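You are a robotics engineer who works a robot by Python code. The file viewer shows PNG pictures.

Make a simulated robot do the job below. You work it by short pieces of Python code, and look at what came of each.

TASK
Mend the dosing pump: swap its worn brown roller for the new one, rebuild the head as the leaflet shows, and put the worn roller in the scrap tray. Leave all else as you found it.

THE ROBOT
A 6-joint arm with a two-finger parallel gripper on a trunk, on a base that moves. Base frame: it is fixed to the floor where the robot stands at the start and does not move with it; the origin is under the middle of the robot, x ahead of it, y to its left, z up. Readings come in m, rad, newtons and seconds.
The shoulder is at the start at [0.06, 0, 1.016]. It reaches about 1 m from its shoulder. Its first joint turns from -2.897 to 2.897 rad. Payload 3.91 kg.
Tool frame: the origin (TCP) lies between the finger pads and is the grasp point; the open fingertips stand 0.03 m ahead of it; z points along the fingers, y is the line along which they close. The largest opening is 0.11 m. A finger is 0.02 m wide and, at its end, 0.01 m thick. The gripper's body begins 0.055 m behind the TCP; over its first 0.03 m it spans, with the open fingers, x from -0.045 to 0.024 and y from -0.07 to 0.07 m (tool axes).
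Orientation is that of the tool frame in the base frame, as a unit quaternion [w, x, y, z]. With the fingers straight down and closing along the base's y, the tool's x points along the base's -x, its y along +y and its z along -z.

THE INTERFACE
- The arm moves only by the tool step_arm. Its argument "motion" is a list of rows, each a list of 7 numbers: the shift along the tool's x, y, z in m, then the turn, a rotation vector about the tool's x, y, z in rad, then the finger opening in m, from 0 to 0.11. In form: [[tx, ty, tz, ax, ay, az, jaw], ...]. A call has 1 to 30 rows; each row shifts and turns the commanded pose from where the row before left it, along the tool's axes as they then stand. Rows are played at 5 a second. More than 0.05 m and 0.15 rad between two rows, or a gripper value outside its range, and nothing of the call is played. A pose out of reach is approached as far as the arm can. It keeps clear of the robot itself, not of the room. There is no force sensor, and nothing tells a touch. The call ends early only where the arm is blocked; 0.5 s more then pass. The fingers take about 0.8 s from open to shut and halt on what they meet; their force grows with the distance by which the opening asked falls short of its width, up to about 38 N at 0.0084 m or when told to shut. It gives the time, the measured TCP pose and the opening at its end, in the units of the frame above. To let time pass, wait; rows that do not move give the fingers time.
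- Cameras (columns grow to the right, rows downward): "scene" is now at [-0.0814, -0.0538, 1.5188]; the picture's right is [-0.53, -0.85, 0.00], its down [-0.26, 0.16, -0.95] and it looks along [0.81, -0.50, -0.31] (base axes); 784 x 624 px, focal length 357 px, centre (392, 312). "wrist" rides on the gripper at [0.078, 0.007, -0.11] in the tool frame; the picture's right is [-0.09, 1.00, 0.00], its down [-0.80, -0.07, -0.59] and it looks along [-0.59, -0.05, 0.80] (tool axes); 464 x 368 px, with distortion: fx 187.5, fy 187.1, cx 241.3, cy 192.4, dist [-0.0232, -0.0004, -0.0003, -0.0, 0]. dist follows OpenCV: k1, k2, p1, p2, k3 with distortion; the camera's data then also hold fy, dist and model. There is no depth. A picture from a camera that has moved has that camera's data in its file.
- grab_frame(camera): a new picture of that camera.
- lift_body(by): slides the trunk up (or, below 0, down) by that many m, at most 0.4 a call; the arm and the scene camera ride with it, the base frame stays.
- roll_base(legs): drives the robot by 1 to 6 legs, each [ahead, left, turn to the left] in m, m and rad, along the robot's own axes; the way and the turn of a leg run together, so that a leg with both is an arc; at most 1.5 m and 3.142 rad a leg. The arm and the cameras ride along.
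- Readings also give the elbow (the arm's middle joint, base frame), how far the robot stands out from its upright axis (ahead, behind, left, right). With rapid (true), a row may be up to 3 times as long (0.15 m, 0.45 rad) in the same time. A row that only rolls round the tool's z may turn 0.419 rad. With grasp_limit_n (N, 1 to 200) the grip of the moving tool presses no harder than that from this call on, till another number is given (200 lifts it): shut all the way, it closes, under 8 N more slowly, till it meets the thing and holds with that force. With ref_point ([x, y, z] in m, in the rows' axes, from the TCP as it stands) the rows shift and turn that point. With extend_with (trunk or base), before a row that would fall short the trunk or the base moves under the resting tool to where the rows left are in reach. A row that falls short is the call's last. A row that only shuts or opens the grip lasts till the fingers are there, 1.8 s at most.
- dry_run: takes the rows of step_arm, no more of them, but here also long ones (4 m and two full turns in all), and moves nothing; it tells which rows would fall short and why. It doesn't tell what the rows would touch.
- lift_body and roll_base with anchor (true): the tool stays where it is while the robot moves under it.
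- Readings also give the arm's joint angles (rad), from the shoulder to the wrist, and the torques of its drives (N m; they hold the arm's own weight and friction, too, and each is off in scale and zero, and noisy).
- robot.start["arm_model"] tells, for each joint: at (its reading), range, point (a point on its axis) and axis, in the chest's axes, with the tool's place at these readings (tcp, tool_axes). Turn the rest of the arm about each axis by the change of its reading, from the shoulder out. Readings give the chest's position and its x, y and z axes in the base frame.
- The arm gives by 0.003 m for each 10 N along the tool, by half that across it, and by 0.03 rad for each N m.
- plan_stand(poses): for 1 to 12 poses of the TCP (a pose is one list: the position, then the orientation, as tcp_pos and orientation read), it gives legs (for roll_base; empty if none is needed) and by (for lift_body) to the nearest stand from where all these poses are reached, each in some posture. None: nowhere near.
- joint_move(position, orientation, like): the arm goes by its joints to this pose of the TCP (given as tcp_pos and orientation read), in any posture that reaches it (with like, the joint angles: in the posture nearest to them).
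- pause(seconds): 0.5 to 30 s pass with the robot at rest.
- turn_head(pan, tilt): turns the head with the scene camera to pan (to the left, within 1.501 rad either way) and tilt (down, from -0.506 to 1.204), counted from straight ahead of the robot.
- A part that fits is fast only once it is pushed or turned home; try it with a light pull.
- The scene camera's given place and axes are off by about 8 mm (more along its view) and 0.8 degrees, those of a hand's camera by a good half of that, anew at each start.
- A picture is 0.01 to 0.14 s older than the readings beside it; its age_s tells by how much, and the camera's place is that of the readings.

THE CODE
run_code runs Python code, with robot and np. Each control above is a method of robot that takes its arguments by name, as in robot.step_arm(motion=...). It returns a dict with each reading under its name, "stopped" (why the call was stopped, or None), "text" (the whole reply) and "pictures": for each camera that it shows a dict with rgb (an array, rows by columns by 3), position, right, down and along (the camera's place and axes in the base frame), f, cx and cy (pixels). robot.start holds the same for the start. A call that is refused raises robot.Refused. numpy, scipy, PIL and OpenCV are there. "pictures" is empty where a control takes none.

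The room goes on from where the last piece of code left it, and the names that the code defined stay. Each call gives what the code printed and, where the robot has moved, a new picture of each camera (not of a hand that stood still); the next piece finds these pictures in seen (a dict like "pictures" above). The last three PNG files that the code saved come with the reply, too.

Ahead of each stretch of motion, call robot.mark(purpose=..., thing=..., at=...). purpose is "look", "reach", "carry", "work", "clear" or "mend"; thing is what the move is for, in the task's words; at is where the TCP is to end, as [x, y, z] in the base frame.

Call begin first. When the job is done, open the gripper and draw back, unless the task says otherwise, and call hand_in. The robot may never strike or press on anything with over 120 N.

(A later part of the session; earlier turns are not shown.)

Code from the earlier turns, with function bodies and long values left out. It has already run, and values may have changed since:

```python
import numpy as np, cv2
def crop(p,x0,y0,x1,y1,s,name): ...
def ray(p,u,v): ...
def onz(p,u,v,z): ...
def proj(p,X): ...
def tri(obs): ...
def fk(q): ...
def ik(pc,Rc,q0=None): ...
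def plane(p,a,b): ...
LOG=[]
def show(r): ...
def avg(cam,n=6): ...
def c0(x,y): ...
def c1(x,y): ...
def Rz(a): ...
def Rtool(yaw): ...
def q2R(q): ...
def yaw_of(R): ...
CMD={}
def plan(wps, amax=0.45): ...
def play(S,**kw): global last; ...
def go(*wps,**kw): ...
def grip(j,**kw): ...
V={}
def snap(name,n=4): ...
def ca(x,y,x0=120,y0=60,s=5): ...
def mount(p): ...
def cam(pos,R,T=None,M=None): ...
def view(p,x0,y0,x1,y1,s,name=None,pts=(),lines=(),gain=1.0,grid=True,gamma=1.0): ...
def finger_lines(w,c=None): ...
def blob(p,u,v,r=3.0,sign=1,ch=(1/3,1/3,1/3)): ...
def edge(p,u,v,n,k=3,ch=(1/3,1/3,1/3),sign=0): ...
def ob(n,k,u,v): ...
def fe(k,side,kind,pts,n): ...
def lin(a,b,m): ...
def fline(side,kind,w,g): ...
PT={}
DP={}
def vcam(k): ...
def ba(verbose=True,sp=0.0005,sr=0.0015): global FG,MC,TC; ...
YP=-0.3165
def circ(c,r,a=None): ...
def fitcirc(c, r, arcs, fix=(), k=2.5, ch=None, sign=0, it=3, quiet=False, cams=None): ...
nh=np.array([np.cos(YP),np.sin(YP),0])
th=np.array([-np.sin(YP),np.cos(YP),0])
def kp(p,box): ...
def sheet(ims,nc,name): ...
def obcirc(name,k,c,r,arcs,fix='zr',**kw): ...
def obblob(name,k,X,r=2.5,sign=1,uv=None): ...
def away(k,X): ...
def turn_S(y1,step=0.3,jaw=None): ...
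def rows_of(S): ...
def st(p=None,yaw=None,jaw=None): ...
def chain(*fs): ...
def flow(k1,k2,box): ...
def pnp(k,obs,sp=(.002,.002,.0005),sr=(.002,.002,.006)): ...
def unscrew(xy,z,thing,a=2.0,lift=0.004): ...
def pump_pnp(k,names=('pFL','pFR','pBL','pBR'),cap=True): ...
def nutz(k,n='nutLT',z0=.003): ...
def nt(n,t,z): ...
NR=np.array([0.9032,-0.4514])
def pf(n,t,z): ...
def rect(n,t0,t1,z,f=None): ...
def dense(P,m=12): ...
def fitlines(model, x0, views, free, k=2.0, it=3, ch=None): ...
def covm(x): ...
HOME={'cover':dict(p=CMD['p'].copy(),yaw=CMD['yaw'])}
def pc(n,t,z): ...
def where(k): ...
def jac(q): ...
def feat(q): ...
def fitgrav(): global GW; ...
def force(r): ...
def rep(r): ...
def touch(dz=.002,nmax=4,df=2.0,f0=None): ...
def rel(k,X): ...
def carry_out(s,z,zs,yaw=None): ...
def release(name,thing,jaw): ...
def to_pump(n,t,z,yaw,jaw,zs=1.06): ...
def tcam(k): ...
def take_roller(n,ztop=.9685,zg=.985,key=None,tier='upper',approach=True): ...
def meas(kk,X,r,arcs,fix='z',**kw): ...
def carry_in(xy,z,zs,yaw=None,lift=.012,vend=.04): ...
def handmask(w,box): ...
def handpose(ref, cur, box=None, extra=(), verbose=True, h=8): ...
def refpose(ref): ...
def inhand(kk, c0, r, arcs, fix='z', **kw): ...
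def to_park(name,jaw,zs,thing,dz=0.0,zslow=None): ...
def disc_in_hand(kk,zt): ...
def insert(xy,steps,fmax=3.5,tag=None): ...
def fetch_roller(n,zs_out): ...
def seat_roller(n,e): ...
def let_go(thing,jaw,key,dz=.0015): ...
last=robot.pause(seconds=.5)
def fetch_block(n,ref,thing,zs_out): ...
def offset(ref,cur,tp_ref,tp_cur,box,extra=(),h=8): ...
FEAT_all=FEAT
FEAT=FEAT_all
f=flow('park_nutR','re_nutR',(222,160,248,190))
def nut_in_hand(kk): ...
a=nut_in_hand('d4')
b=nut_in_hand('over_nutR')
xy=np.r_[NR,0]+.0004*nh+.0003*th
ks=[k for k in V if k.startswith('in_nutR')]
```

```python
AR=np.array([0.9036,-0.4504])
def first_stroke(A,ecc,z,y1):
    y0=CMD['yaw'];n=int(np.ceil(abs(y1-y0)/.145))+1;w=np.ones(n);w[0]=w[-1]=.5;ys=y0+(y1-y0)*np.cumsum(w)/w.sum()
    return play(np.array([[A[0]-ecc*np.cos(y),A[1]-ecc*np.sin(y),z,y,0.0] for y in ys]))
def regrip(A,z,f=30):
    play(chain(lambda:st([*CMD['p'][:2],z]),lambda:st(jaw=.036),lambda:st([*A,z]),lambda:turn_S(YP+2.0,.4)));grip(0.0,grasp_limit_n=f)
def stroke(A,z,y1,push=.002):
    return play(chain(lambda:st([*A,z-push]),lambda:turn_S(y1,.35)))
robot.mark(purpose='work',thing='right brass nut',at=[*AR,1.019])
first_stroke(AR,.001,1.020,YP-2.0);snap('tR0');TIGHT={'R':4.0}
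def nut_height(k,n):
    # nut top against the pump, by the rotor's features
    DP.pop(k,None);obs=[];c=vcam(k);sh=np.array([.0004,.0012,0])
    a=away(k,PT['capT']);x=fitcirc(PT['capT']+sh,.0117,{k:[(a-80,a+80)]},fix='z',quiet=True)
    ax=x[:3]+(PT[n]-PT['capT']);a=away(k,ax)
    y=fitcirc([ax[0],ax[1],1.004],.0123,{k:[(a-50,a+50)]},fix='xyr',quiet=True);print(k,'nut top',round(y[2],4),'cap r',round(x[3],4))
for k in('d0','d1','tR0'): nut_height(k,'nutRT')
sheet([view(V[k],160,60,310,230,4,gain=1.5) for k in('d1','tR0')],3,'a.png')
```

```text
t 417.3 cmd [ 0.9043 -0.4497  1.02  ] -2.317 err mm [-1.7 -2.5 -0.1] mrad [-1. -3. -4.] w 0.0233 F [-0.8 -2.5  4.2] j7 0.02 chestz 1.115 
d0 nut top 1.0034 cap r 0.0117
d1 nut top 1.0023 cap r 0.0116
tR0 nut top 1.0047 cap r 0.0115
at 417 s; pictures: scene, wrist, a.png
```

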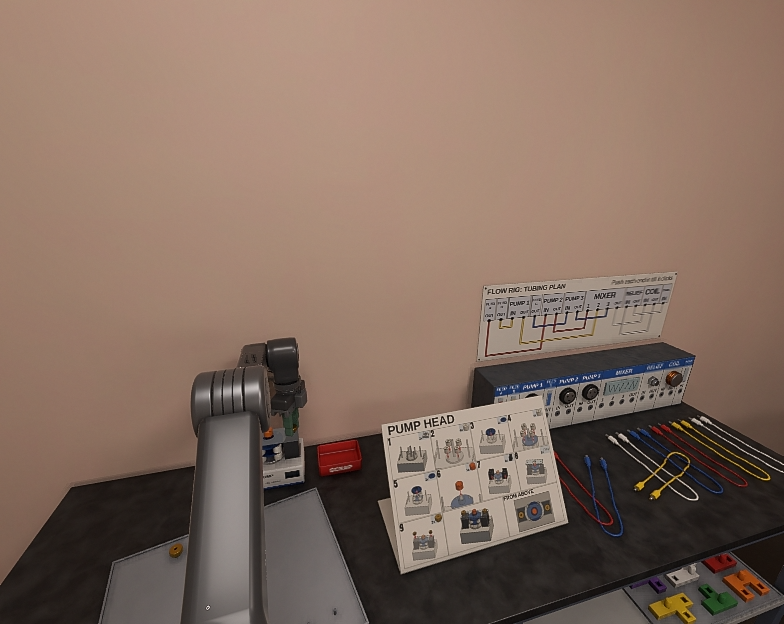

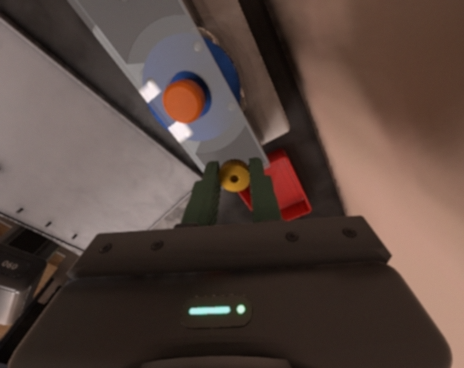

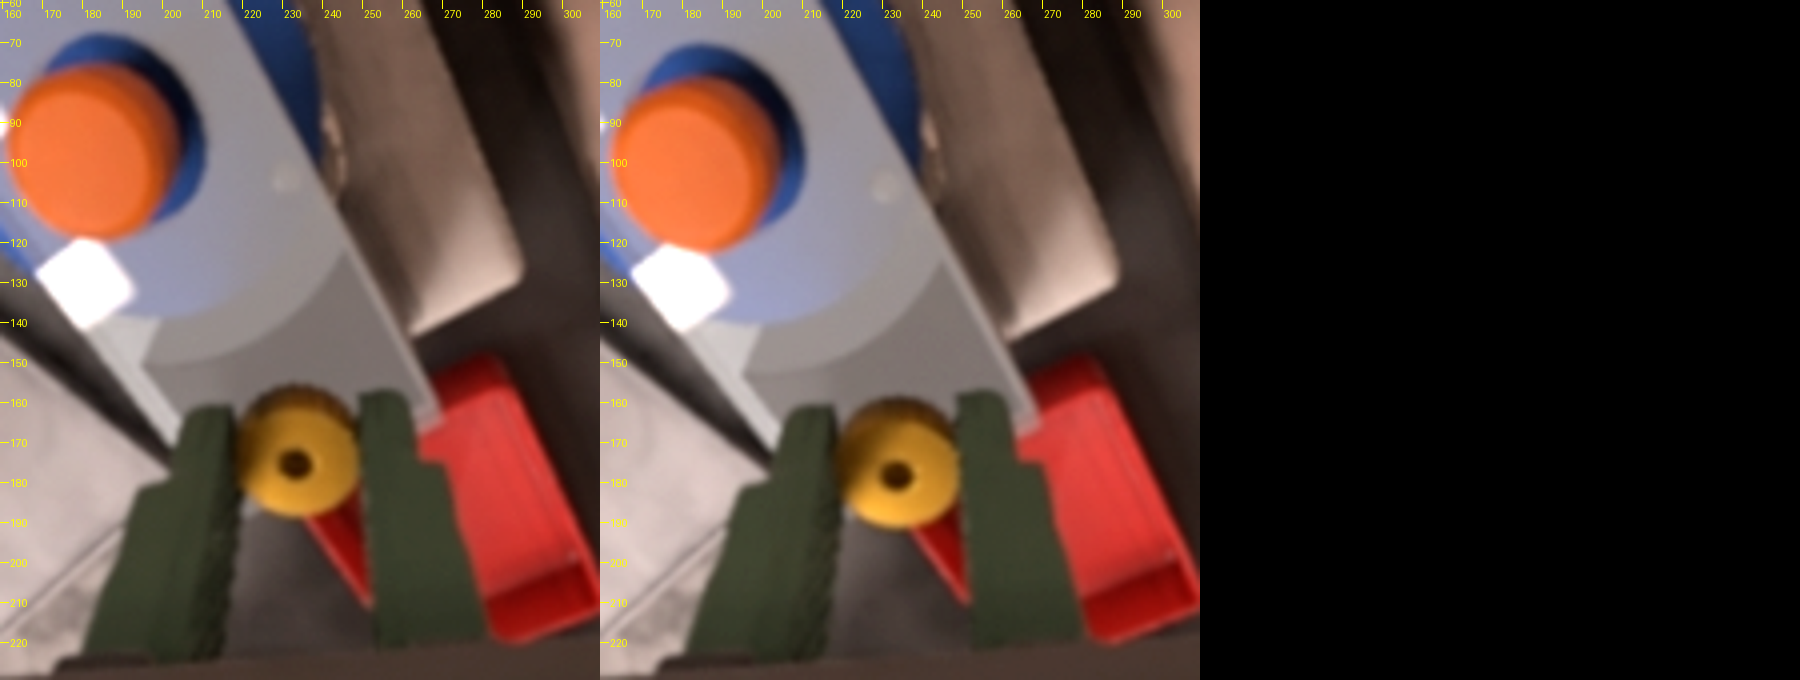

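```python
import inspect
robot.mark(purpose='work',thing='right brass nut',at=[*AR[:2],1.019])
for i,z in enumerate([1.0215,1.0209]):
    regrip(AR,z)
    r=stroke(AR,z,YP-2.0);TIGHT['R']+=4.0
    k='tR%d'%(i+2);snap(k);nut_height(k,'nutRT')
    if abs(r['joint torques'][6]-0.05)>0.2: print('torque');break
print(TIGHT)
sheet([view(V[k],170,100,310,240,5) for k in ['tR2','tR3'] if k in V],2,'a.png')
```

```text
t 420.7 cmd [ 0.9036 -0.4504  1.0215] 1.683 err mm [-0.6 -2.  -1.4] mrad [ 0. -6.  3.] w 0.0363 F [0.1 0.9 0.7] j7 0.14 chestz 1.1157 
t 421.6 cmd [ 0.9036 -0.4504  1.0215] 1.683 err mm [ 0.1 -3.  -1.2] mrad [ 3. -5.  0.] w 0.0235 F [ 1.5 -0.1  0. ] j7 0.09 chestz 1.1157 
t 424.8 cmd [ 0.9036 -0.4504  1.0195] -2.317 err mm [ 0.1 -3.1  0. ] mrad [-5. -4.  8.] w 0.0234 F [3.1 1.4 2.6] j7 0.04 chestz 1.1157 
tR2 nut top 1.0051 cap r 0.0117
t 428.3 cmd [ 0.9036 -0.4504  1.0209] 1.683 err mm [-1.  -2.6 -1.6] mrad [ 4. -1.  3.] w 0.0361 F [-0.3  0.4  0.4] j7 0.11 chestz 1.1157 
t 429.3 cmd [ 0.9036 -0.4504  1.0209] 1.683 err mm [-0.8 -2.2 -1.7] mrad [ 2. -7.  0.] w 0.0233 F [ 2.  -0.1  0.1] j7 0.08 chestz 1.1157 
t 432.5 cmd [ 0.9036 -0.4504  1.0189] -2.317 err mm [-0.2 -2.5 -0.1] mrad [-0. -4.  5.] w 0.0232 F [2.3 0.3 1.1] j7 0.04 chestz 1.1157 
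tR3 nut top 1.0045 cap r 0.0117
{'R': 12.0}
at 432 s; pictures: scene, wrist, a.png
```

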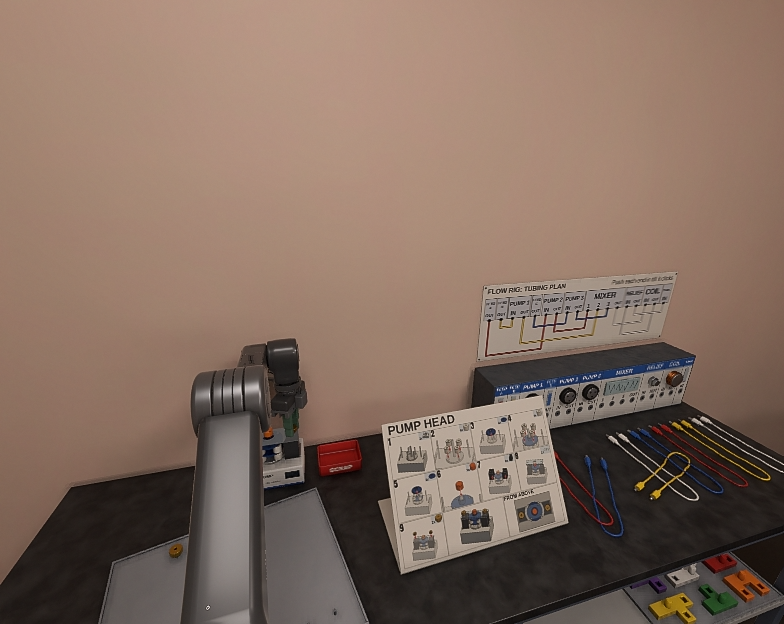

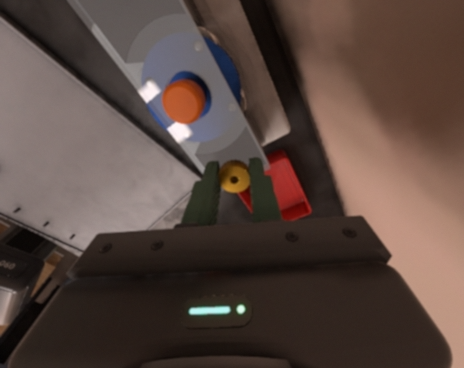

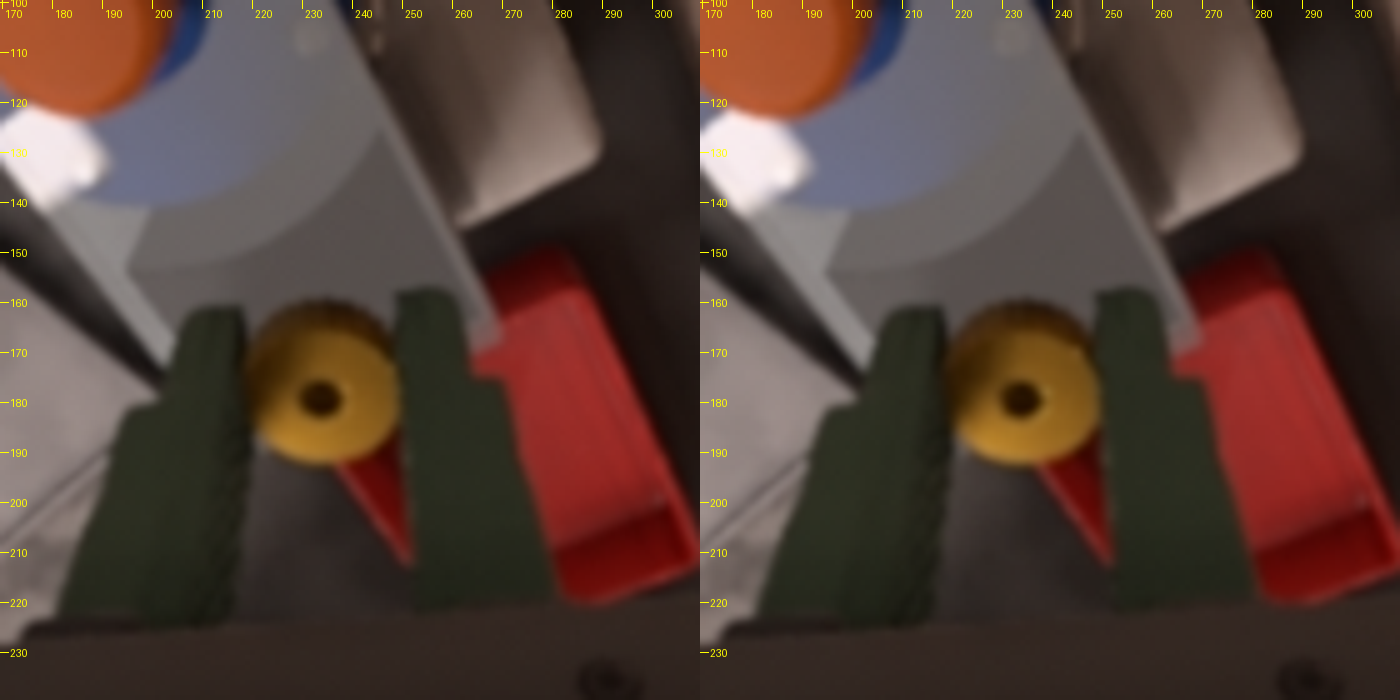

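```python
def rel_drop(k1,k2,n='nutRT'):
    # nut's sink between two like views, against nearby fixed features (cap, cover corner)
    c=vcam(k1);q=proj(c,PT[n]+[0,0,.002]);qc=proj(c,PT['capT'])
    u,v=np.round(q).astype(int);uc,vc=np.round(qc).astype(int)
    fn=flow(k1,k2,(u-9,v-20,u+10,v+17));fc=flow(k1,k2,(uc-24,vc-24,uc+25,vc+28))
    g=proj(c,PT[n]+[0,0,.001])-q
    print(k1,k2,'nut',np.round(fn,2),'cap',np.round(fc,2),'px per -1mm',np.round(g,2), 'dmp',np.round((V[k2]['mp']-V[k1]['mp'])*1e3,1))
rel_drop('tR0','tR2');rel_drop('tR2','tR3');rel_drop('tR0','tR3')
for k in ['tR0','tR2','tR3']:
    nut_in_hand(k);print(V[k]['mp'],V[k]['cp'])
print(FEAT, PT)
```

```text
tR0 tR2 nut [-0.02  0.8 ] cap [-0.63 -0.4 ] px per -1mm [ 0.01 -0.68] dmp [ 1.1 -1.3 -0.4]
tR2 tR3 nut [0.01 0.1 ] cap [0.22 0.85] px per -1mm [ 0.02 -0.69] dmp [-0.3  0.6 -0.7]
tR0 tR3 nut [0.01 0.88] cap [-0.44  0.45] px per -1mm [ 0.01 -0.68] dmp [ 0.8 -0.7 -1.1]
tR0 [-0.0021  0.      0.0175] [-0.0027 -0.0005  0.019 ]
[ 0.9026 -0.4522  1.0199] [ 0.9043 -0.4497  1.02  ]
tR2 [-0.0029 -0.0001  0.0175] [-0.0034 -0.0007  0.019 ]
[ 0.9037 -0.4535  1.0195] [ 0.9036 -0.4504  1.0195]
tR3 [-0.0031 -0.0002  0.0175] [-0.0035 -0.0006  0.019 ]
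[ 0.9034 -0.4529  1.0188] [ 0.9036 -0.4504  1.0189]
[array([ 0.8421, -0.4494,  0.921 ]), array([ 0.8953, -0.294 ,  0.921 ]), array([ 0.9506, -0.4883,  0.921 ]), array([ 1.0039, -0.3307,  0.921 ]), array([ 0.9432, -0.3317,  0.996 ]), array([ 0.9038, -0.4503,  0.996 ]), array([ 0.9432, -0.3317,  0.922 ]), array([ 0.9038, -0.4503,  0.922 ]), array([ 0.9256, -0.3085,  0.923 ]), array([ 0.8758, -0.4584,  0.923 ]), array([ 0.8031, -0.4731,  0.868 ]), array([ 0.912, -0.521,  0.895]), array([ 0.855 , -0.5021,  0.895 ]), array([ 0.9102, -0.3645,  0.9755]), array([ 0.897 , -0.4043,  0.9755]), array([ 0.95  , -0.3777,  0.9755]), array([ 0.9368, -0.4175,  0.9755])] {'pFL': array([ 0.908 , -0.3676,  0.9759]), 'pFR': array([ 0.8948, -0.4075,  0.9761]), 'pBL': array([ 0.9484, -0.3807,  0.9764]), 'matBR': array([ 0.8026, -0.4742,  0.8682]), 'matBL': array([ 0.8407, -0.0349,  0.8675]), 'matFL': array([ 0.4905, -0.005 ,  0.8676]), 'newtop': array([ 0.5333, -0.0484,  0.8825]), 'peg1': array([ 0.5281, -0.0975,  0.8708]), 'peg2': array([ 0.5239, -0.1472,  0.8709]), 'peg3': array([ 0.5197, -0.1966,  0.871 ]), 'peg4': array([ 0.5156, -0.2462,  0.8707]), 'peg5': array([ 0.5108, -0.3004,  0.865 ]), 'blkLi': array([ 0.9102, -0.3506,  0.9256]), 'blkLo': array([ 0.924 , -0.3149,  0.9214]), 'disp': array([ 0.8538, -0.4127,  0.8896]), 'blkRo': array([ 0.8745, -0.4616,  0.9218]), 'blkLtop': array([ 0.9231, -0.3146,  0.9779]), 'capT': array([ 0.9226, -0.3943,  1.0053]), 'nutRT': array([ 0.9031, -0.4545,  1.0024]), 'nutLT': array([ 0.9425, -0.3347,  1.002 ]), 'pBR': array([ 0.935 , -0.4209,  0.9757])}
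at 432 s; pictures: none, as the robot has not moved
```

```python
regrip(AR,1.0205,f=22)
r=stroke(AR,1.0205,YP-2.0);TIGHT['R']+=4.0
snap('tR4');nut_height('tR4','nutRT');rel_drop('tR3','tR4')
print(TIGHT)
```

```text
t 436.0 cmd [ 0.9036 -0.4504  1.0205] 1.683 err mm [-0.5 -2.5 -2.2] mrad [4. 2. 3.] w 0.0363 F [ 0.2  0.7 -0.1] j7 0.03 chestz 1.1157 
t 437.7 cmd [ 0.9036 -0.4504  1.0205] 1.683 err mm [-1.7 -2.3 -2.2] mrad [ 3. -3.  0.] w 0.0239 F [1.7 0.8 0.7] j7 0.04 chestz 1.1157 
t 440.9 cmd [ 0.9036 -0.4504  1.0185] -2.317 err mm [-1.9 -3.2 -0.9] mrad [ 1. -2. -2.] w 0.0235 F [ 1.9 -0.3  2.3] j7 -0.09 chestz 1.1157 
tR4 nut top 1.0035 cap r 0.0117
tR3 tR4 nut [-0.21 -0.87] cap [0.18 0.15] px per -1mm [ 0.02 -0.69] dmp [-1.7 -0.7 -1.2]
{'R': 16.0}
at 441 s; pictures: scene, wrist
```

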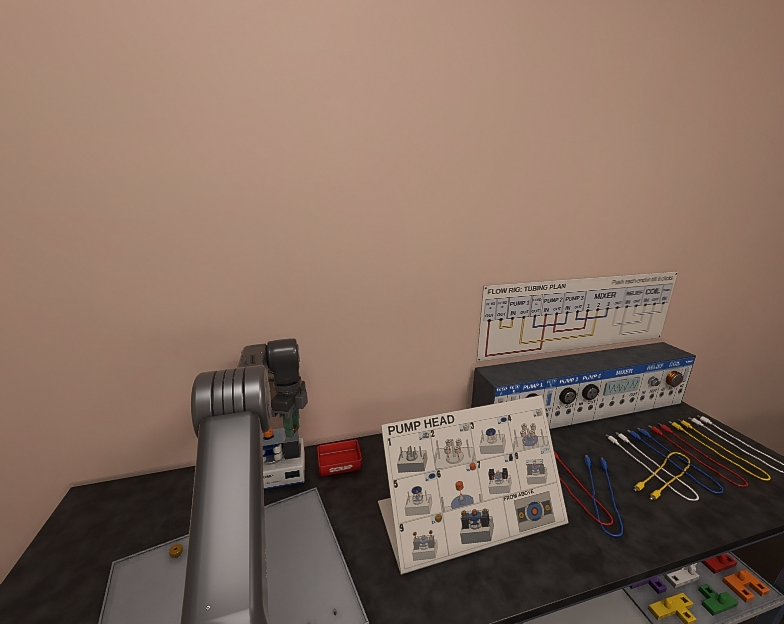

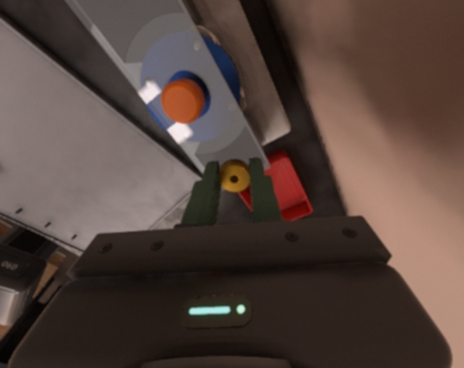

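```python
for L in LOG[:45]:
    r=L['r'];print(r['clock'],np.round(L['p'],4),round(L['yaw']-YP,2),r['width'],r['joint torques'][6],r.get('joint angles',[0]*7)[6])
print(last.keys())
f=robot.grab_frame(camera='wrist');print([k for k in f.keys()])
```

```text
7.4 [ 0.83 -0.36  1.1 ] -0.0 0.1103 0.12 0.154
9.0 [ 0.915 -0.335  1.07 ] -0.0 0.0505 0.03 0.209
10.3 [ 0.9405 -0.3337  1.046 ] 0.0 0.0414 0.06 0.215
11.3 [ 0.9414 -0.3334  1.022 ] 0.0 0.0414 0.03 0.216
12.6 [ 0.9414 -0.3334  1.022 ] 0.0 0.025 0.06 0.215
13.1 [ 0.9414 -0.3334  1.026 ] 0.0 0.025 0.09 0.216
13.6 [ 0.9414 -0.3334  1.026 ] 0.0 0.025 0.03 0.216
14.7 [ 0.9414 -0.3336  1.032 ] 0.0 0.0257 0.06 0.216
15.3 [ 0.9414 -0.3336  1.0295] 0.0 0.0247 0.01 0.208
16.9 [ 0.9414 -0.3336  1.03  ] 0.4 0.0247 -0.09 -0.187
18.3 [ 0.9414 -0.3336  1.03  ] 0.8 0.0247 0.12 -0.59
19.7 [ 0.9414 -0.3336  1.03  ] 1.2 0.0247 0.06 -0.991
20.6 [ 0.9418 -0.3348  1.036 ] 1.2 0.0247 -0.01 -0.993
21.7 [ 0.9418 -0.3348  1.042 ] 1.2 0.0246 0.03 -0.991
22.9 [ 0.942  -0.3345  1.031 ] 1.2 0.0247 0.01 -0.991
23.8 [ 0.942  -0.3345  1.031 ] 1.2 0.0387 0.07 -0.99
28.9 [ 0.9422 -0.3338  1.02  ] -1.6 0.0387 0.09 1.808
29.3 [ 0.943 -0.333  1.02 ] -1.6 0.0387 0.07 1.806
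30.3 [ 0.943 -0.333  1.02 ] -1.6 0.0244 0.06 1.806
30.8 [ 0.943 -0.333  1.022] -1.6 0.0244 0.01 1.806
33.6 [ 0.943 -0.333  1.022] 1.6 0.0234 0.12 -1.396
33.9 [ 0.9433 -0.3323  1.026 ] 1.6 0.0234 0.06 -1.396
37.3 [ 0.9433 -0.3323  1.022 ] -1.6 0.0374 0.02 1.808
38.3 [ 0.9433 -0.3323  1.022 ] -1.6 0.0234 0.0 1.812
41.3 [ 0.9433 -0.3323  1.026 ] 1.6 0.0235 0.06 -1.389
44.6 [ 0.9433 -0.3323  1.0233] -1.6 0.0372 0.02 1.81
45.5 [ 0.9433 -0.3323  1.0233] -1.6 0.0236 0.1 1.81
48.5 [ 0.9433 -0.3323  1.0278] 1.6 0.0233 0.02 -1.389
51.7 [ 0.9433 -0.3323  1.0228] -2.0 0.0364 0.02 2.213
52.9 [ 0.9433 -0.3323  1.0228] -2.0 0.0248 0.09 2.213
56.2 [ 0.9433 -0.3323  1.0268] 2.0 0.0247 0.04 -1.794
59.5 [ 0.9433 -0.3323  1.0234] -2.0 0.0358 0.05 2.208
60.4 [ 0.9433 -0.3323  1.0234] -2.0 0.0243 -0.03 2.211
63.6 [ 0.9433 -0.3323  1.0274] 2.0 0.0244 0.13 -1.794
66.7 [ 0.9433 -0.3323  1.024 ] -2.0 0.0364 0.05 2.208
67.9 [ 0.9433 -0.3323  1.024 ] -2.0 0.0235 0.06 2.208
71.1 [ 0.9433 -0.3323  1.028 ] 2.0 0.0234 0.07 -1.791
76.6 [ 0.7913 -0.1507  0.914 ] 0.0 0.0234 0.02 0.489
78.3 [ 0.7913 -0.1507  0.9   ] 0.0 0.0234 0.1 0.489
79.3 [ 0.7913 -0.1507  0.9   ] 0.0 0.0404 0.04 0.497
84.4 [ 0.9035 -0.4521  1.042 ] -2.0 0.0404 0.08 2.039
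85.6 [ 0.9032 -0.4523  1.02  ] -2.0 0.0371 0.08 2.039
86.6 [ 0.9032 -0.4523  1.02  ] -2.0 0.0243 0.06 2.037
89.8 [ 0.9032 -0.4523  1.022 ] 2.0 0.0234 0.02 -1.963
93.0 [ 0.9032 -0.4523  1.0206] -2.0 0.0364 0.03 2.044
dict_keys(['stopped', 'text', 'clock', 'tcp_pos', 'orientation', 'width', 'joint angles', 'joint torques', 'elbow', "joints allow a turn about the tool's z of", 'trunk travel left (down, up)', 'robot x, y, heading', 'stands out', 'chest position', 'chest axes', 'head pan, tilt', 'pictures'])
['stopped', 'text', 'taken', 'pictures']
at 441 s; pictures: none, as the robot has not moved
```

```python
def feel_stroke(A,z,fast,key,step=.35,push=.0015,thr=.2):
    y0=CMD['yaw']
    r=stroke(A,z,y0-fast,push=push)
    while r['joint torques'][6]<thr and CMD['yaw']>YP-2.0+1e-6:
        r=play(st(yaw=max(CMD['yaw']-step,YP-2.0)))
    TIGHT[key]+=y0-CMD['yaw'];print(TIGHT);return r
regrip(AR,1.020,f=22)
r=feel_stroke(AR,1.020,2.3,'R')
snap('tR5')
if CMD['yaw']<YP-1.9: nut_height('tR5','nutRT');rel_drop('tR4','tR5')
```

```text
t 444.4 cmd [ 0.9036 -0.4504  1.02  ] 1.683 err mm [-2.  -3.6 -2.5] mrad [ 3. -3.  0.] w 0.0364 F [ 0.1 -0.2 -0.1] j7 0.09 chestz 1.1157 
t 445.9 cmd [ 0.9036 -0.4504  1.02  ] 1.683 err mm [-1.7 -3.2 -2.1] mrad [ 4. -4. -2.] w 0.024 F [ 2.1 -0.1 -0.2] j7 0.08 chestz 1.1157 
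t 448.1 cmd [ 0.9036 -0.4504  1.0185] -0.616 err mm [-1.5 -3.  -1.1] mrad [-3. -3.  3.] w 0.0234 F [ 1.8 -0.9  1.4] j7 0.12 chestz 1.1157 
t 448.7 cmd [ 0.9036 -0.4504  1.0185] -0.966 err mm [-1.5 -3.  -1.2] mrad [ 2. -1.  2.] w 0.0234 F [ 1.8 -0.5  2. ] j7 0.12 chestz 1.1157 
t 449.4 cmd [ 0.9036 -0.4504  1.0185] -1.316 err mm [-1.6 -3.  -1.3] mrad [ 2. -1. -3.] w 0.0234 F [ 2.1 -0.5  2.4] j7 0.19 chestz 1.1157 
t 449.9 cmd [ 0.9036 -0.4504  1.0185] -1.666 err mm [-1.7 -3.  -1.3] mrad [-0. -3.  4.] w 0.0234 F [ 2.7 -0.9  1.7] j7 0.25 chestz 1.1157 
{'R': 19.35}
at 450 s; pictures: scene, wrist
```

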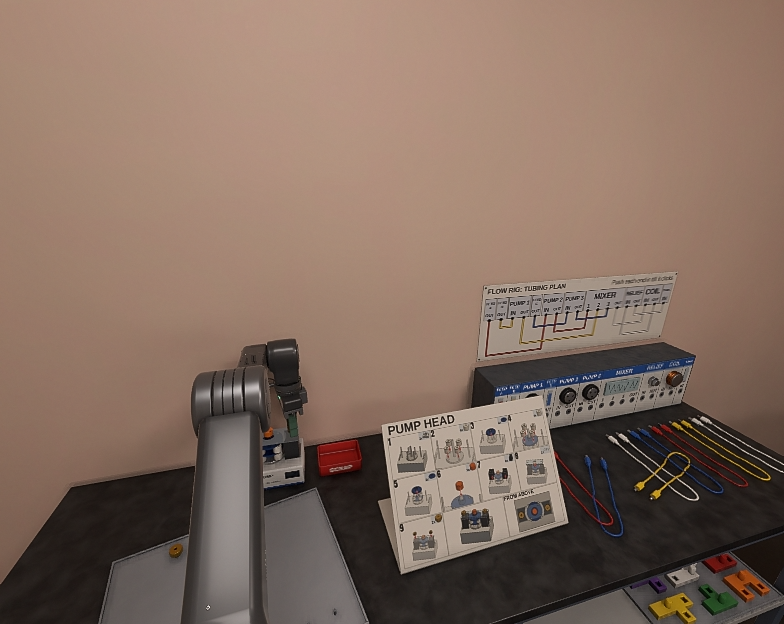

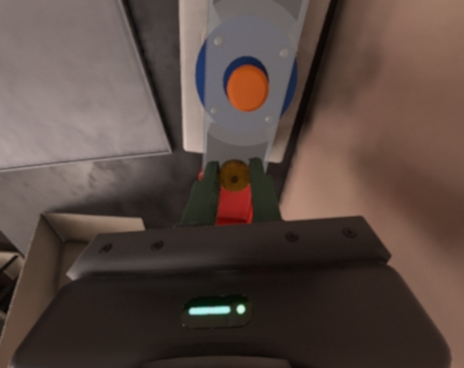

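```python
y0=CMD['yaw']
for i in range(3):
    r=play(st(yaw=max(CMD['yaw']-.22,YP-2.0)))
    if r['joint torques'][6]>.42: break
TIGHT['R']+=y0-CMD['yaw'];print(TIGHT)
snap('tR5b');nut_height('tR5b','nutRT')
if CMD['yaw']<YP-1.9: rel_drop('tR4','tR5b')
```

```text
t 450.5 cmd [ 0.9036 -0.4504  1.0185] -1.886 err mm [-1.7 -3.  -1.3] mrad [0. 0. 5.] w 0.0234 F [ 2.2 -0.4  1.5] j7 0.02 chestz 1.1157 
t 451.0 cmd [ 0.9036 -0.4504  1.0185] -2.106 err mm [-1.7 -3.  -1.4] mrad [-1. -3.  5.] w 0.0234 F [ 2.4 -0.8  1.7] j7 0.17 chestz 1.1157 
t 451.6 cmd [ 0.9036 -0.4504  1.0185] -2.317 err mm [-1.8 -3.  -1.4] mrad [ 2. -5.  0.] w 0.0234 F [ 1.3 -1.3  2.3] j7 0.24 chestz 1.1157 
{'R': 20.0}
tR5b nut top 1.003 cap r 0.0117
tR4 tR5b nut [-0.04  0.23] cap [-0.17  0.09] px per -1mm [ 0.02 -0.69] dmp [ 0.1  0.2 -0.5]
at 452 s; pictures: scene, wrist
```

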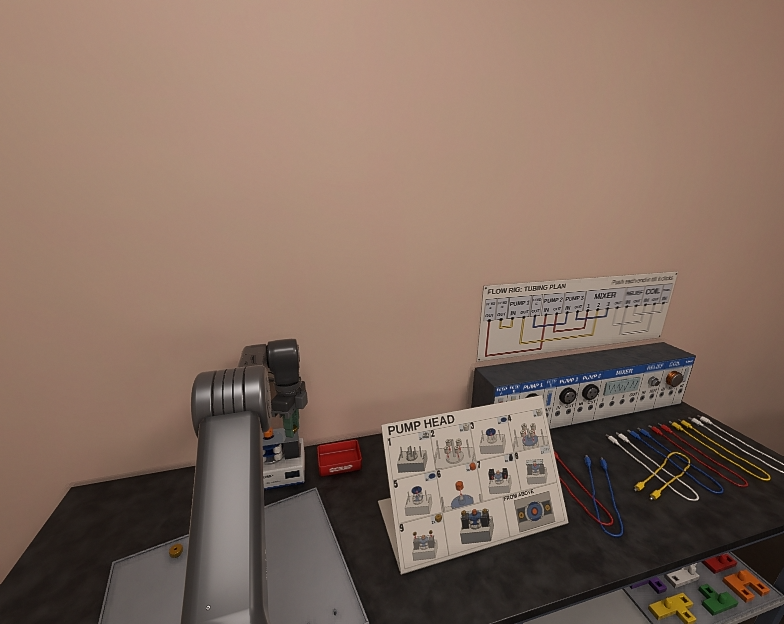

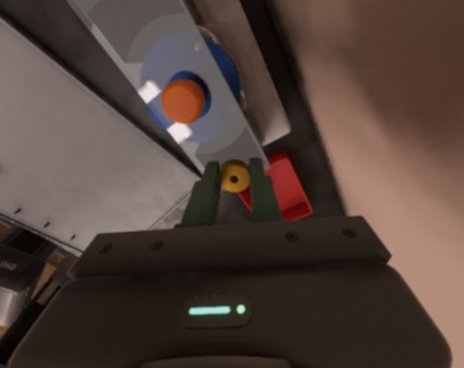

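```python
print([robot.pause(seconds=.5)['joint torques'][6] for i in range(3)])
regrip(AR,1.020,f=22)
y0=CMD['yaw'];play(st([*AR,1.0188]))
for i in range(14):
    r=play(st(yaw=max(CMD['yaw']-.3,YP-2.0)))
    if r['joint torques'][6]>.36 or (i>0 and abs(r['width']-w0)>.0004): break
    w0=r['width']
TIGHT['R']+=y0-CMD['yaw'];print(TIGHT)
snap('tR6')
if CMD['yaw']<YP-1.5: nut_height('tR6','nutRT')
```

```text
[0.16, 0.14, 0.14]
t 456.5 cmd [ 0.9036 -0.4504  1.02  ] 1.683 err mm [-2.1 -3.3 -2. ] mrad [ 7. -4.  0.] w 0.0367 F [0.2 0.2 0.6] j7 0.06 chestz 1.1157 
t 458.2 cmd [ 0.9036 -0.4504  1.02  ] 1.683 err mm [-1.6 -3.4 -2.3] mrad [ 6. -5.  0.] w 0.0235 F [ 1.3 -0.3  0.2] j7 0.08 chestz 1.1157 
t 458.6 cmd [ 0.9036 -0.4504  1.0188] 1.683 err mm [-1.7 -3.4 -1.1] mrad [ 3. -8.  0.] w 0.0235 F [ 1.2 -0.3  2.3] j7 0.02 chestz 1.1157 
t 459.2 cmd [ 0.9036 -0.4504  1.0188] 1.383 err mm [-1.7 -2.8 -1.2] mrad [ 5. -9. 10.] w 0.0233 F [ 2.2 -0.6  2. ] j7 0.33 chestz 1.1157 
t 459.8 cmd [ 0.9036 -0.4504  1.0188] 1.083 err mm [-1.6 -2.8 -1.3] mrad [ 1. -6.  8.] w 0.0233 F [ 1.7 -0.5  2.2] j7 0.31 chestz 1.1157 
t 460.4 cmd [ 0.9036 -0.4504  1.0188] 0.783 err mm [-1.6 -2.8 -1.3] mrad [ 3. -7.  7.] w 0.0233 F [3.3 1.3 2.2] j7 0.31 chestz 1.1157 
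t 461.0 cmd [ 0.9036 -0.4504  1.0188] 0.483 err mm [-1.6 -3.  -1.4] mrad [ 3. -3. 12.] w 0.0233 F [2.3 0.2 2. ] j7 0.38 chestz 1.1157 
{'R': 21.2}
at 461 s; pictures: scene, wrist
```

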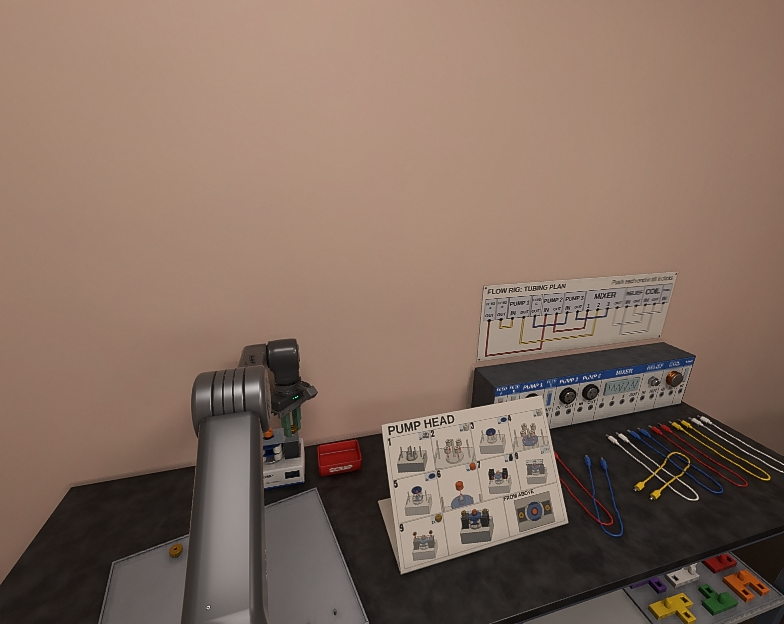

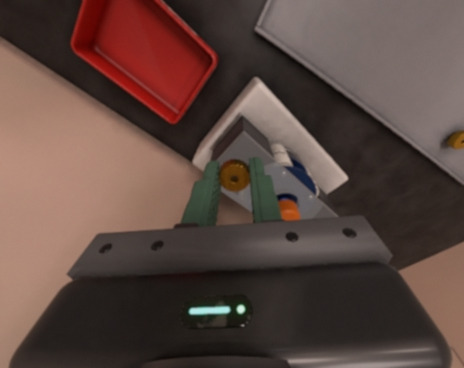

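```python
print([robot.pause(seconds=.5)['joint torques'][6] for i in range(3)])
snap('tR6',8)
sheet([view(V[k],210,150,260,200,12,gain=g) for k,g in [('tR4',1.4),('tR5',2.2),('tR5b',1.4),('tR6',2)]],2,'a.png')
for L in LOG[40:62]:
    r=L['r'];print(r['clock'],np.round(L['p'],4),round(L['yaw']-YP,2),r['width'],r['joint torques'][6])
```

```text
[0.22, 0.19, 0.16]
84.4 [ 0.9035 -0.4521  1.042 ] -2.0 0.0404 0.08
85.6 [ 0.9032 -0.4523  1.02  ] -2.0 0.0371 0.08
86.6 [ 0.9032 -0.4523  1.02  ] -2.0 0.0243 0.06
89.8 [ 0.9032 -0.4523  1.022 ] 2.0 0.0234 0.02
93.0 [ 0.9032 -0.4523  1.0206] -2.0 0.0364 0.03
93.9 [ 0.9032 -0.4523  1.0206] -2.0 0.0234 0.1
97.1 [ 0.9032 -0.4523  1.0236] 2.0 0.0233 0.05
100.3 [ 0.9032 -0.4523  1.0213] -2.0 0.0358 0.07
101.3 [ 0.9032 -0.4523  1.0213] -2.0 0.0235 -0.02
104.5 [ 0.9032 -0.4523  1.0243] 2.0 0.0234 0.04
107.9 [ 0.9032 -0.4523  1.0219] -2.0 0.0361 0.04
109.0 [ 0.9032 -0.4523  1.0219] -2.0 0.0233 0.13
112.1 [ 0.9032 -0.4523  1.0249] 2.0 0.0232 0.1
115.5 [ 0.9032 -0.4514  1.0226] -2.0 0.036 0.03
116.6 [ 0.9032 -0.4514  1.0226] -2.0 0.0235 0.03
119.9 [ 0.9032 -0.4514  1.0266] 2.0 0.0234 0.03
124.2 [ 0.7869 -0.2124  0.899 ] 1.57 0.0234 0.0
125.0 [ 0.7869 -0.2124  0.899 ] 1.57 0.0401 0.03
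129.1 [ 0.9232 -0.3921  1.04  ] 1.57 0.0724 0.07
130.2 [ 0.9238 -0.3911  1.0087] 1.57 0.0684 0.05
131.5 [ 0.9238 -0.3911  1.0087] 1.57 0.0533 0.06
133.1 [ 0.9238 -0.3911  1.041 ] 1.57 0.0533 0.03
at 463 s; pictures: scene, wrist, a.png
```

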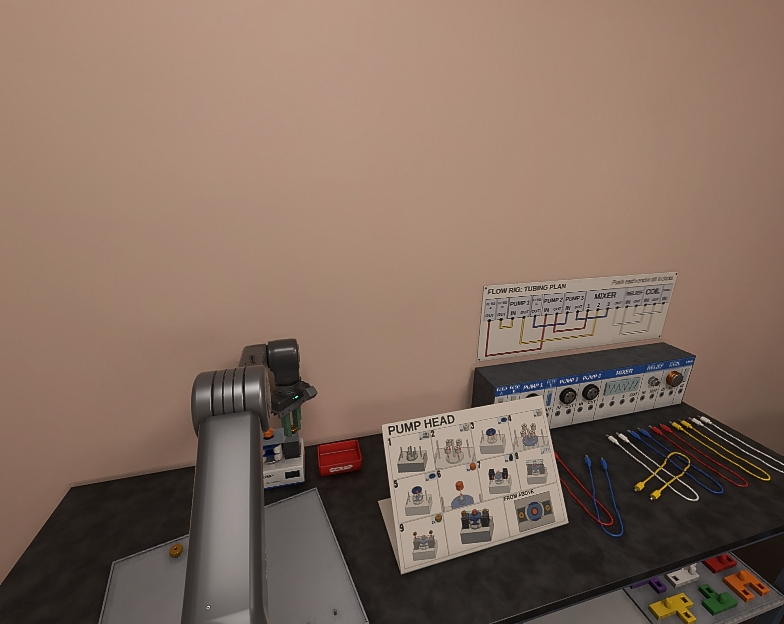

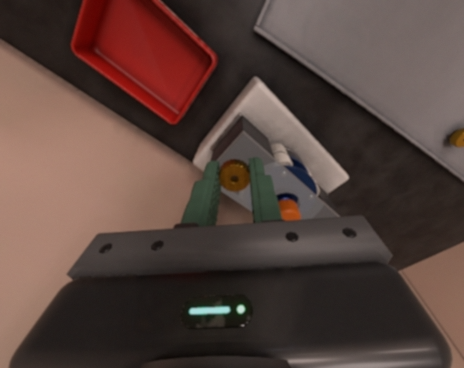

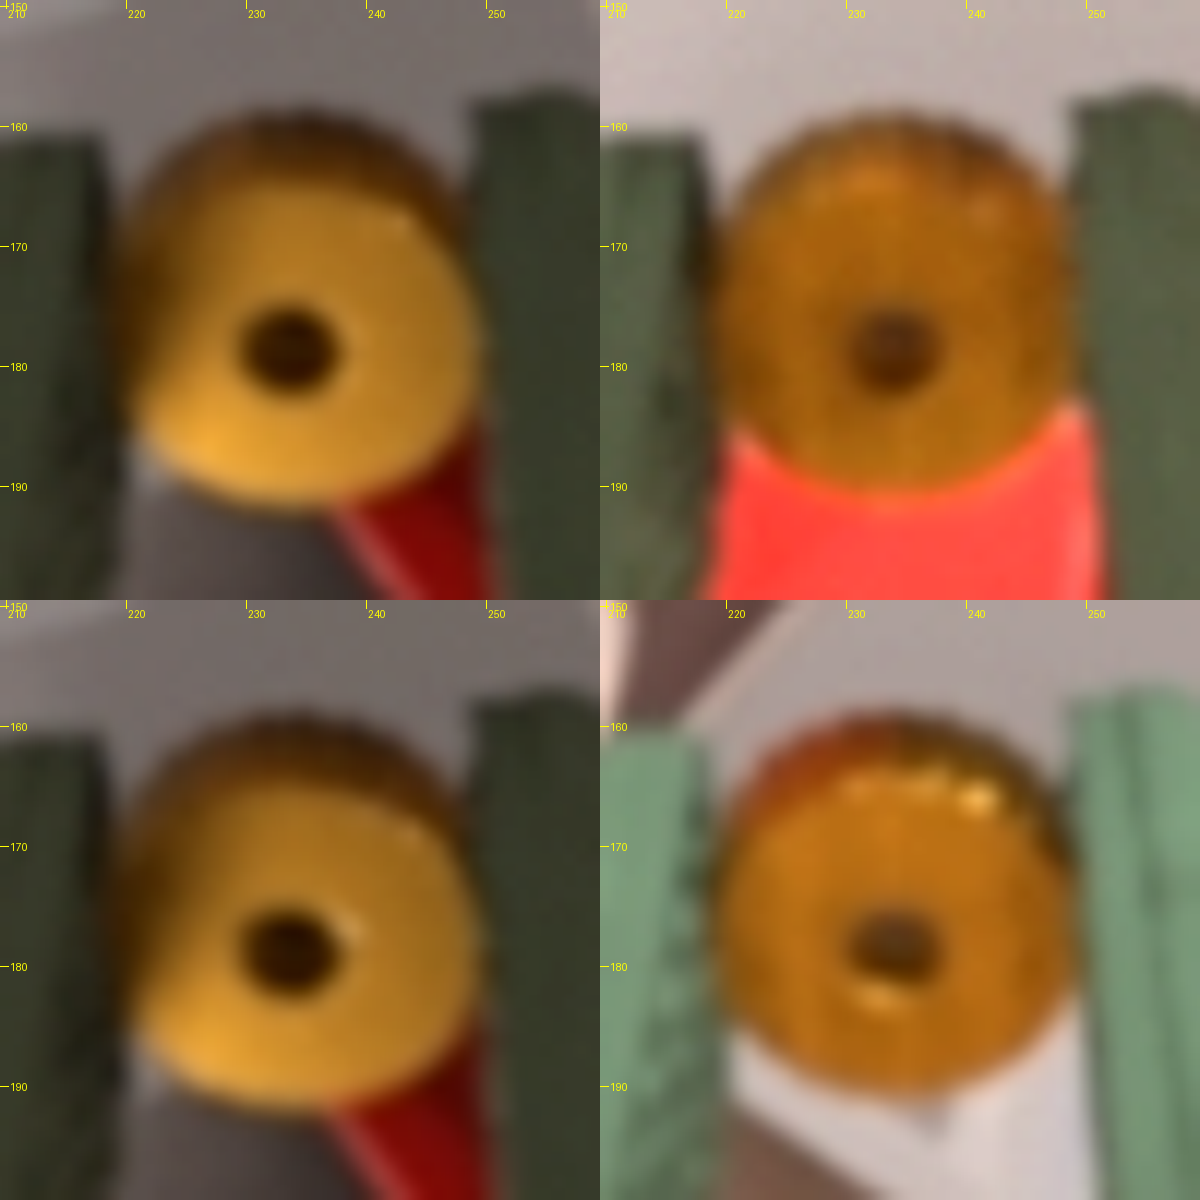

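```python
grip(0.0,grasp_limit_n=36)
y0=CMD['yaw']
for i in range(2):
    r=play(st(yaw=CMD['yaw']-.3))
    if r['joint torques'][6]>.5: break
TIGHT['R']+=y0-CMD['yaw'];print(TIGHT)
snap('tR6b')
```

```text
t 463.2 cmd [ 0.9036 -0.4504  1.0188] 0.483 err mm [-1.7 -2.9 -1.4] mrad [ 2. -8.  3.] w 0.0234 F [ 2.1 -0.2  2.4] j7 0.21 chestz 1.1157 
t 463.9 cmd [ 0.9036 -0.4504  1.0188] 0.183 err mm [-1.7 -2.9 -1.4] mrad [-1. -6. 13.] w 0.0235 F [2.6 0.1 1.7] j7 0.51 chestz 1.1157 
{'R': 21.5}
at 464 s; pictures: scene, wrist
```

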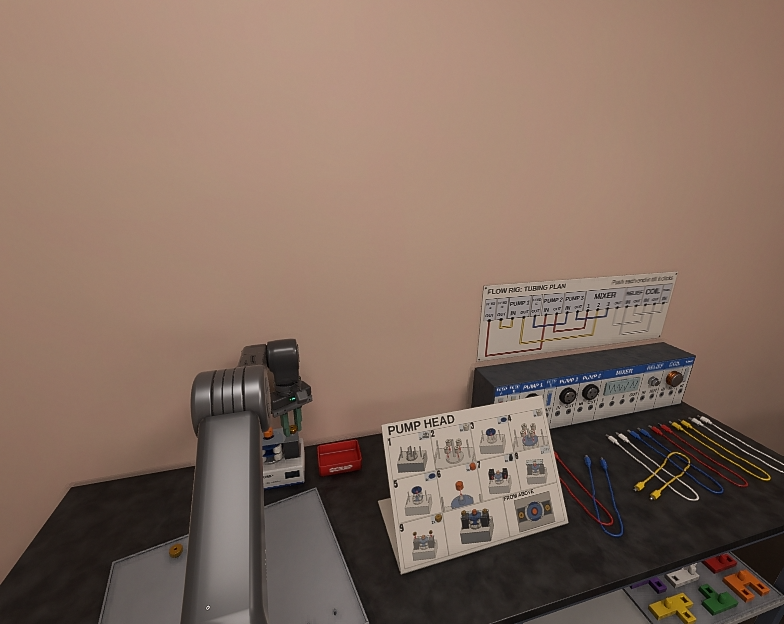

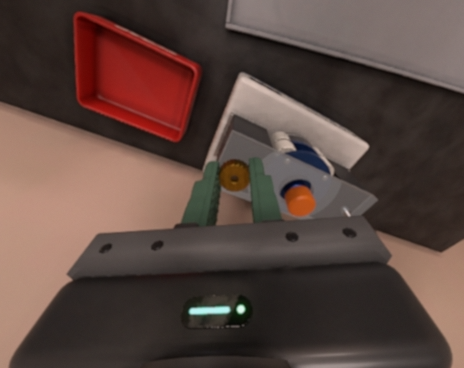

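```python
let_go('right brass nut',.038,'nutR',dz=.0012)
to_park('nutL',.04,1.06,'left brass nut',dz=.0015)
snap('re_nutL')
sheet([view(V[k],180,120,290,220,6) for k in ['park_nutL','re_nutL']],2,'a.png')
print(flow('park_nutL','re_nutL',(218,158,250,194)))
```

```text
t 464.7 cmd [ 0.9036 -0.4504  1.02  ] 0.183 err mm [-2.4 -3.  -2.3] mrad [-1. -6.  1.] w 0.0381 F [0.1 0.5 0.1] j7 0.12 chestz 1.1157 
t 469.4 cmd [ 0.7913 -0.1507  0.9015] -0.317 err mm [-1.9 -2.4 -2. ] mrad [ 8. -3.  5.] w 0.0392 F [-0.2 -0.2  0.7] j7 -0.09 chestz 1.1143 
[-0.1473 -1.3023]
at 469 s; pictures: scene, wrist, a.png
```

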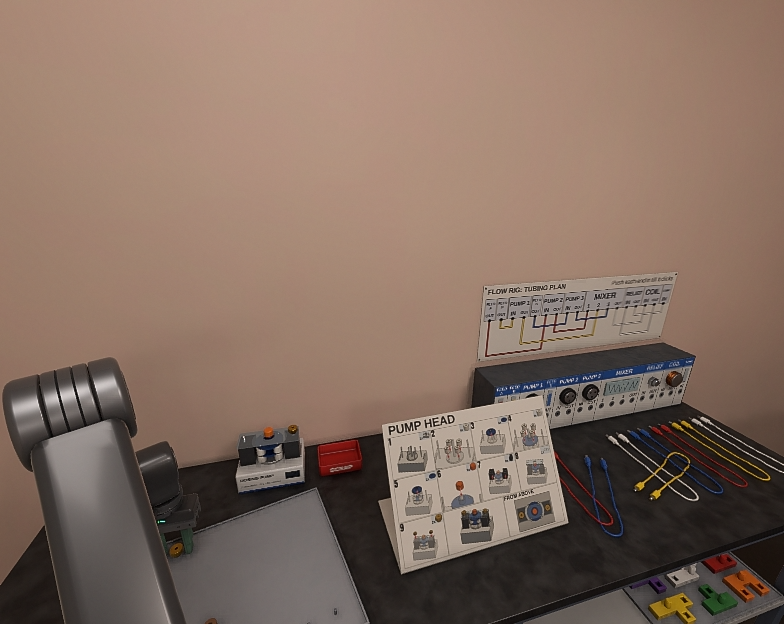

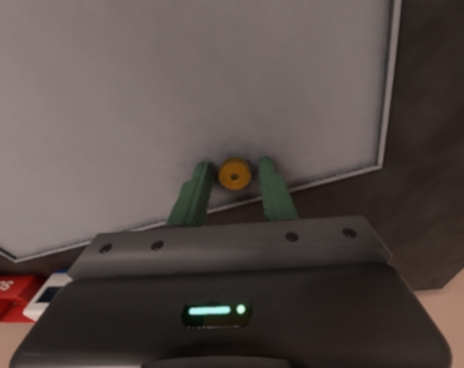

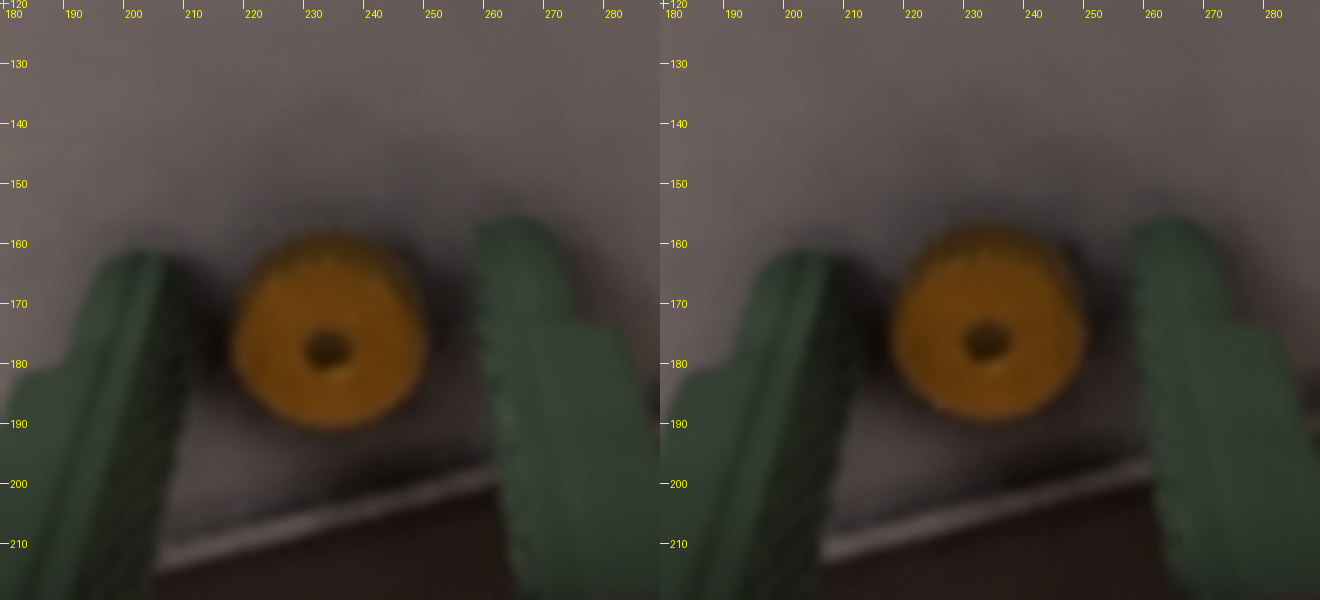

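```python
AL=np.array([0.9434,-0.3320])
grip(0.0,grasp_limit_n=30);snap('held_nutL');a=nut_in_hand('held_nutL')
for k in ['held_nutR','over_nutR','b7','b6']: nut_in_hand(k);print(k,V[k]['cp'],V[k]['mp'],V[k]['w'])
robot.mark(purpose='carry',thing='left brass nut',at=[*AL,1.021])
carry_in(AL,1.042,1.062,yaw=YP+2.0)
snap('over_nutL');a=nut_in_hand('over_nutL');b=nut_in_hand('b7')
e=offset('b7','over_nutL',b,a,(216,152,252,194),h=7)
sheet([view(V[k],170,90,310,230,5) for k in ['b7','over_nutL']],2,'a.png')
```

```text
t 470.3 cmd [ 0.7913 -0.1507  0.9015] -0.317 err mm [-0.7 -2.9 -0.9] mrad [ 6. -1.  5.] w 0.0233 F [ 0.6 -1.1 -0.5] j7 0.13 chestz 1.1143 
held_nutL [0.0012 0.0009 0.0175] [ 0.0002 -0.0001  0.019 ]
held_nutR [-0.0016 -0.0005  0.0175] [-0.0027 -0.      0.019 ]
held_nutR [ 0.7869 -0.2124  0.9002] [ 0.7848 -0.2152  0.8985] 0.0233
over_nutR [-0.0012 -0.0001  0.0175] [-0.0026 -0.0001  0.019 ]
over_nutR [ 0.9032 -0.4514  1.042 ] [ 0.9026 -0.4532  1.0407] 0.0233
b7 [ 0.0006 -0.0002  0.0175] [-0.0005  0.0001  0.019 ]
b7 [ 0.9433 -0.3323  1.028 ] [ 0.9433 -0.335   1.028 ] 0.0234
b6 [ 0.0006 -0.0002  0.0175] [-0.0005  0.0001  0.019 ]
b6 [ 0.9433 -0.3323  1.0274] [ 0.9426 -0.3342  1.0246] 0.0244
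t 475.6 cmd [ 0.9434 -0.332   1.042 ] 1.683 err mm [-1.1 -2.9 -1.7] mrad [ 0. -6.  0.] w 0.0232 F [-0.1 -0.4 -0.6] j7 0.12 chestz 1.1155 
over_nutL [0.0011 0.0004 0.0175] [-0.0001 -0.0001  0.019 ]
b7 [ 0.0006 -0.0002  0.0175] [-0.0005  0.0001  0.019 ]
features 6 res px [0.17 0.82 0.09 0.13 0.07 0.13] d [-1.6 -1.5  0.7  0.6 -1.3  6.4]
offset n,t,z mm [-1.3 -2.3 13. ] turn mrad [-0.6 -4.7  3.6]
at 476 s; pictures: scene, wrist, a.png
```

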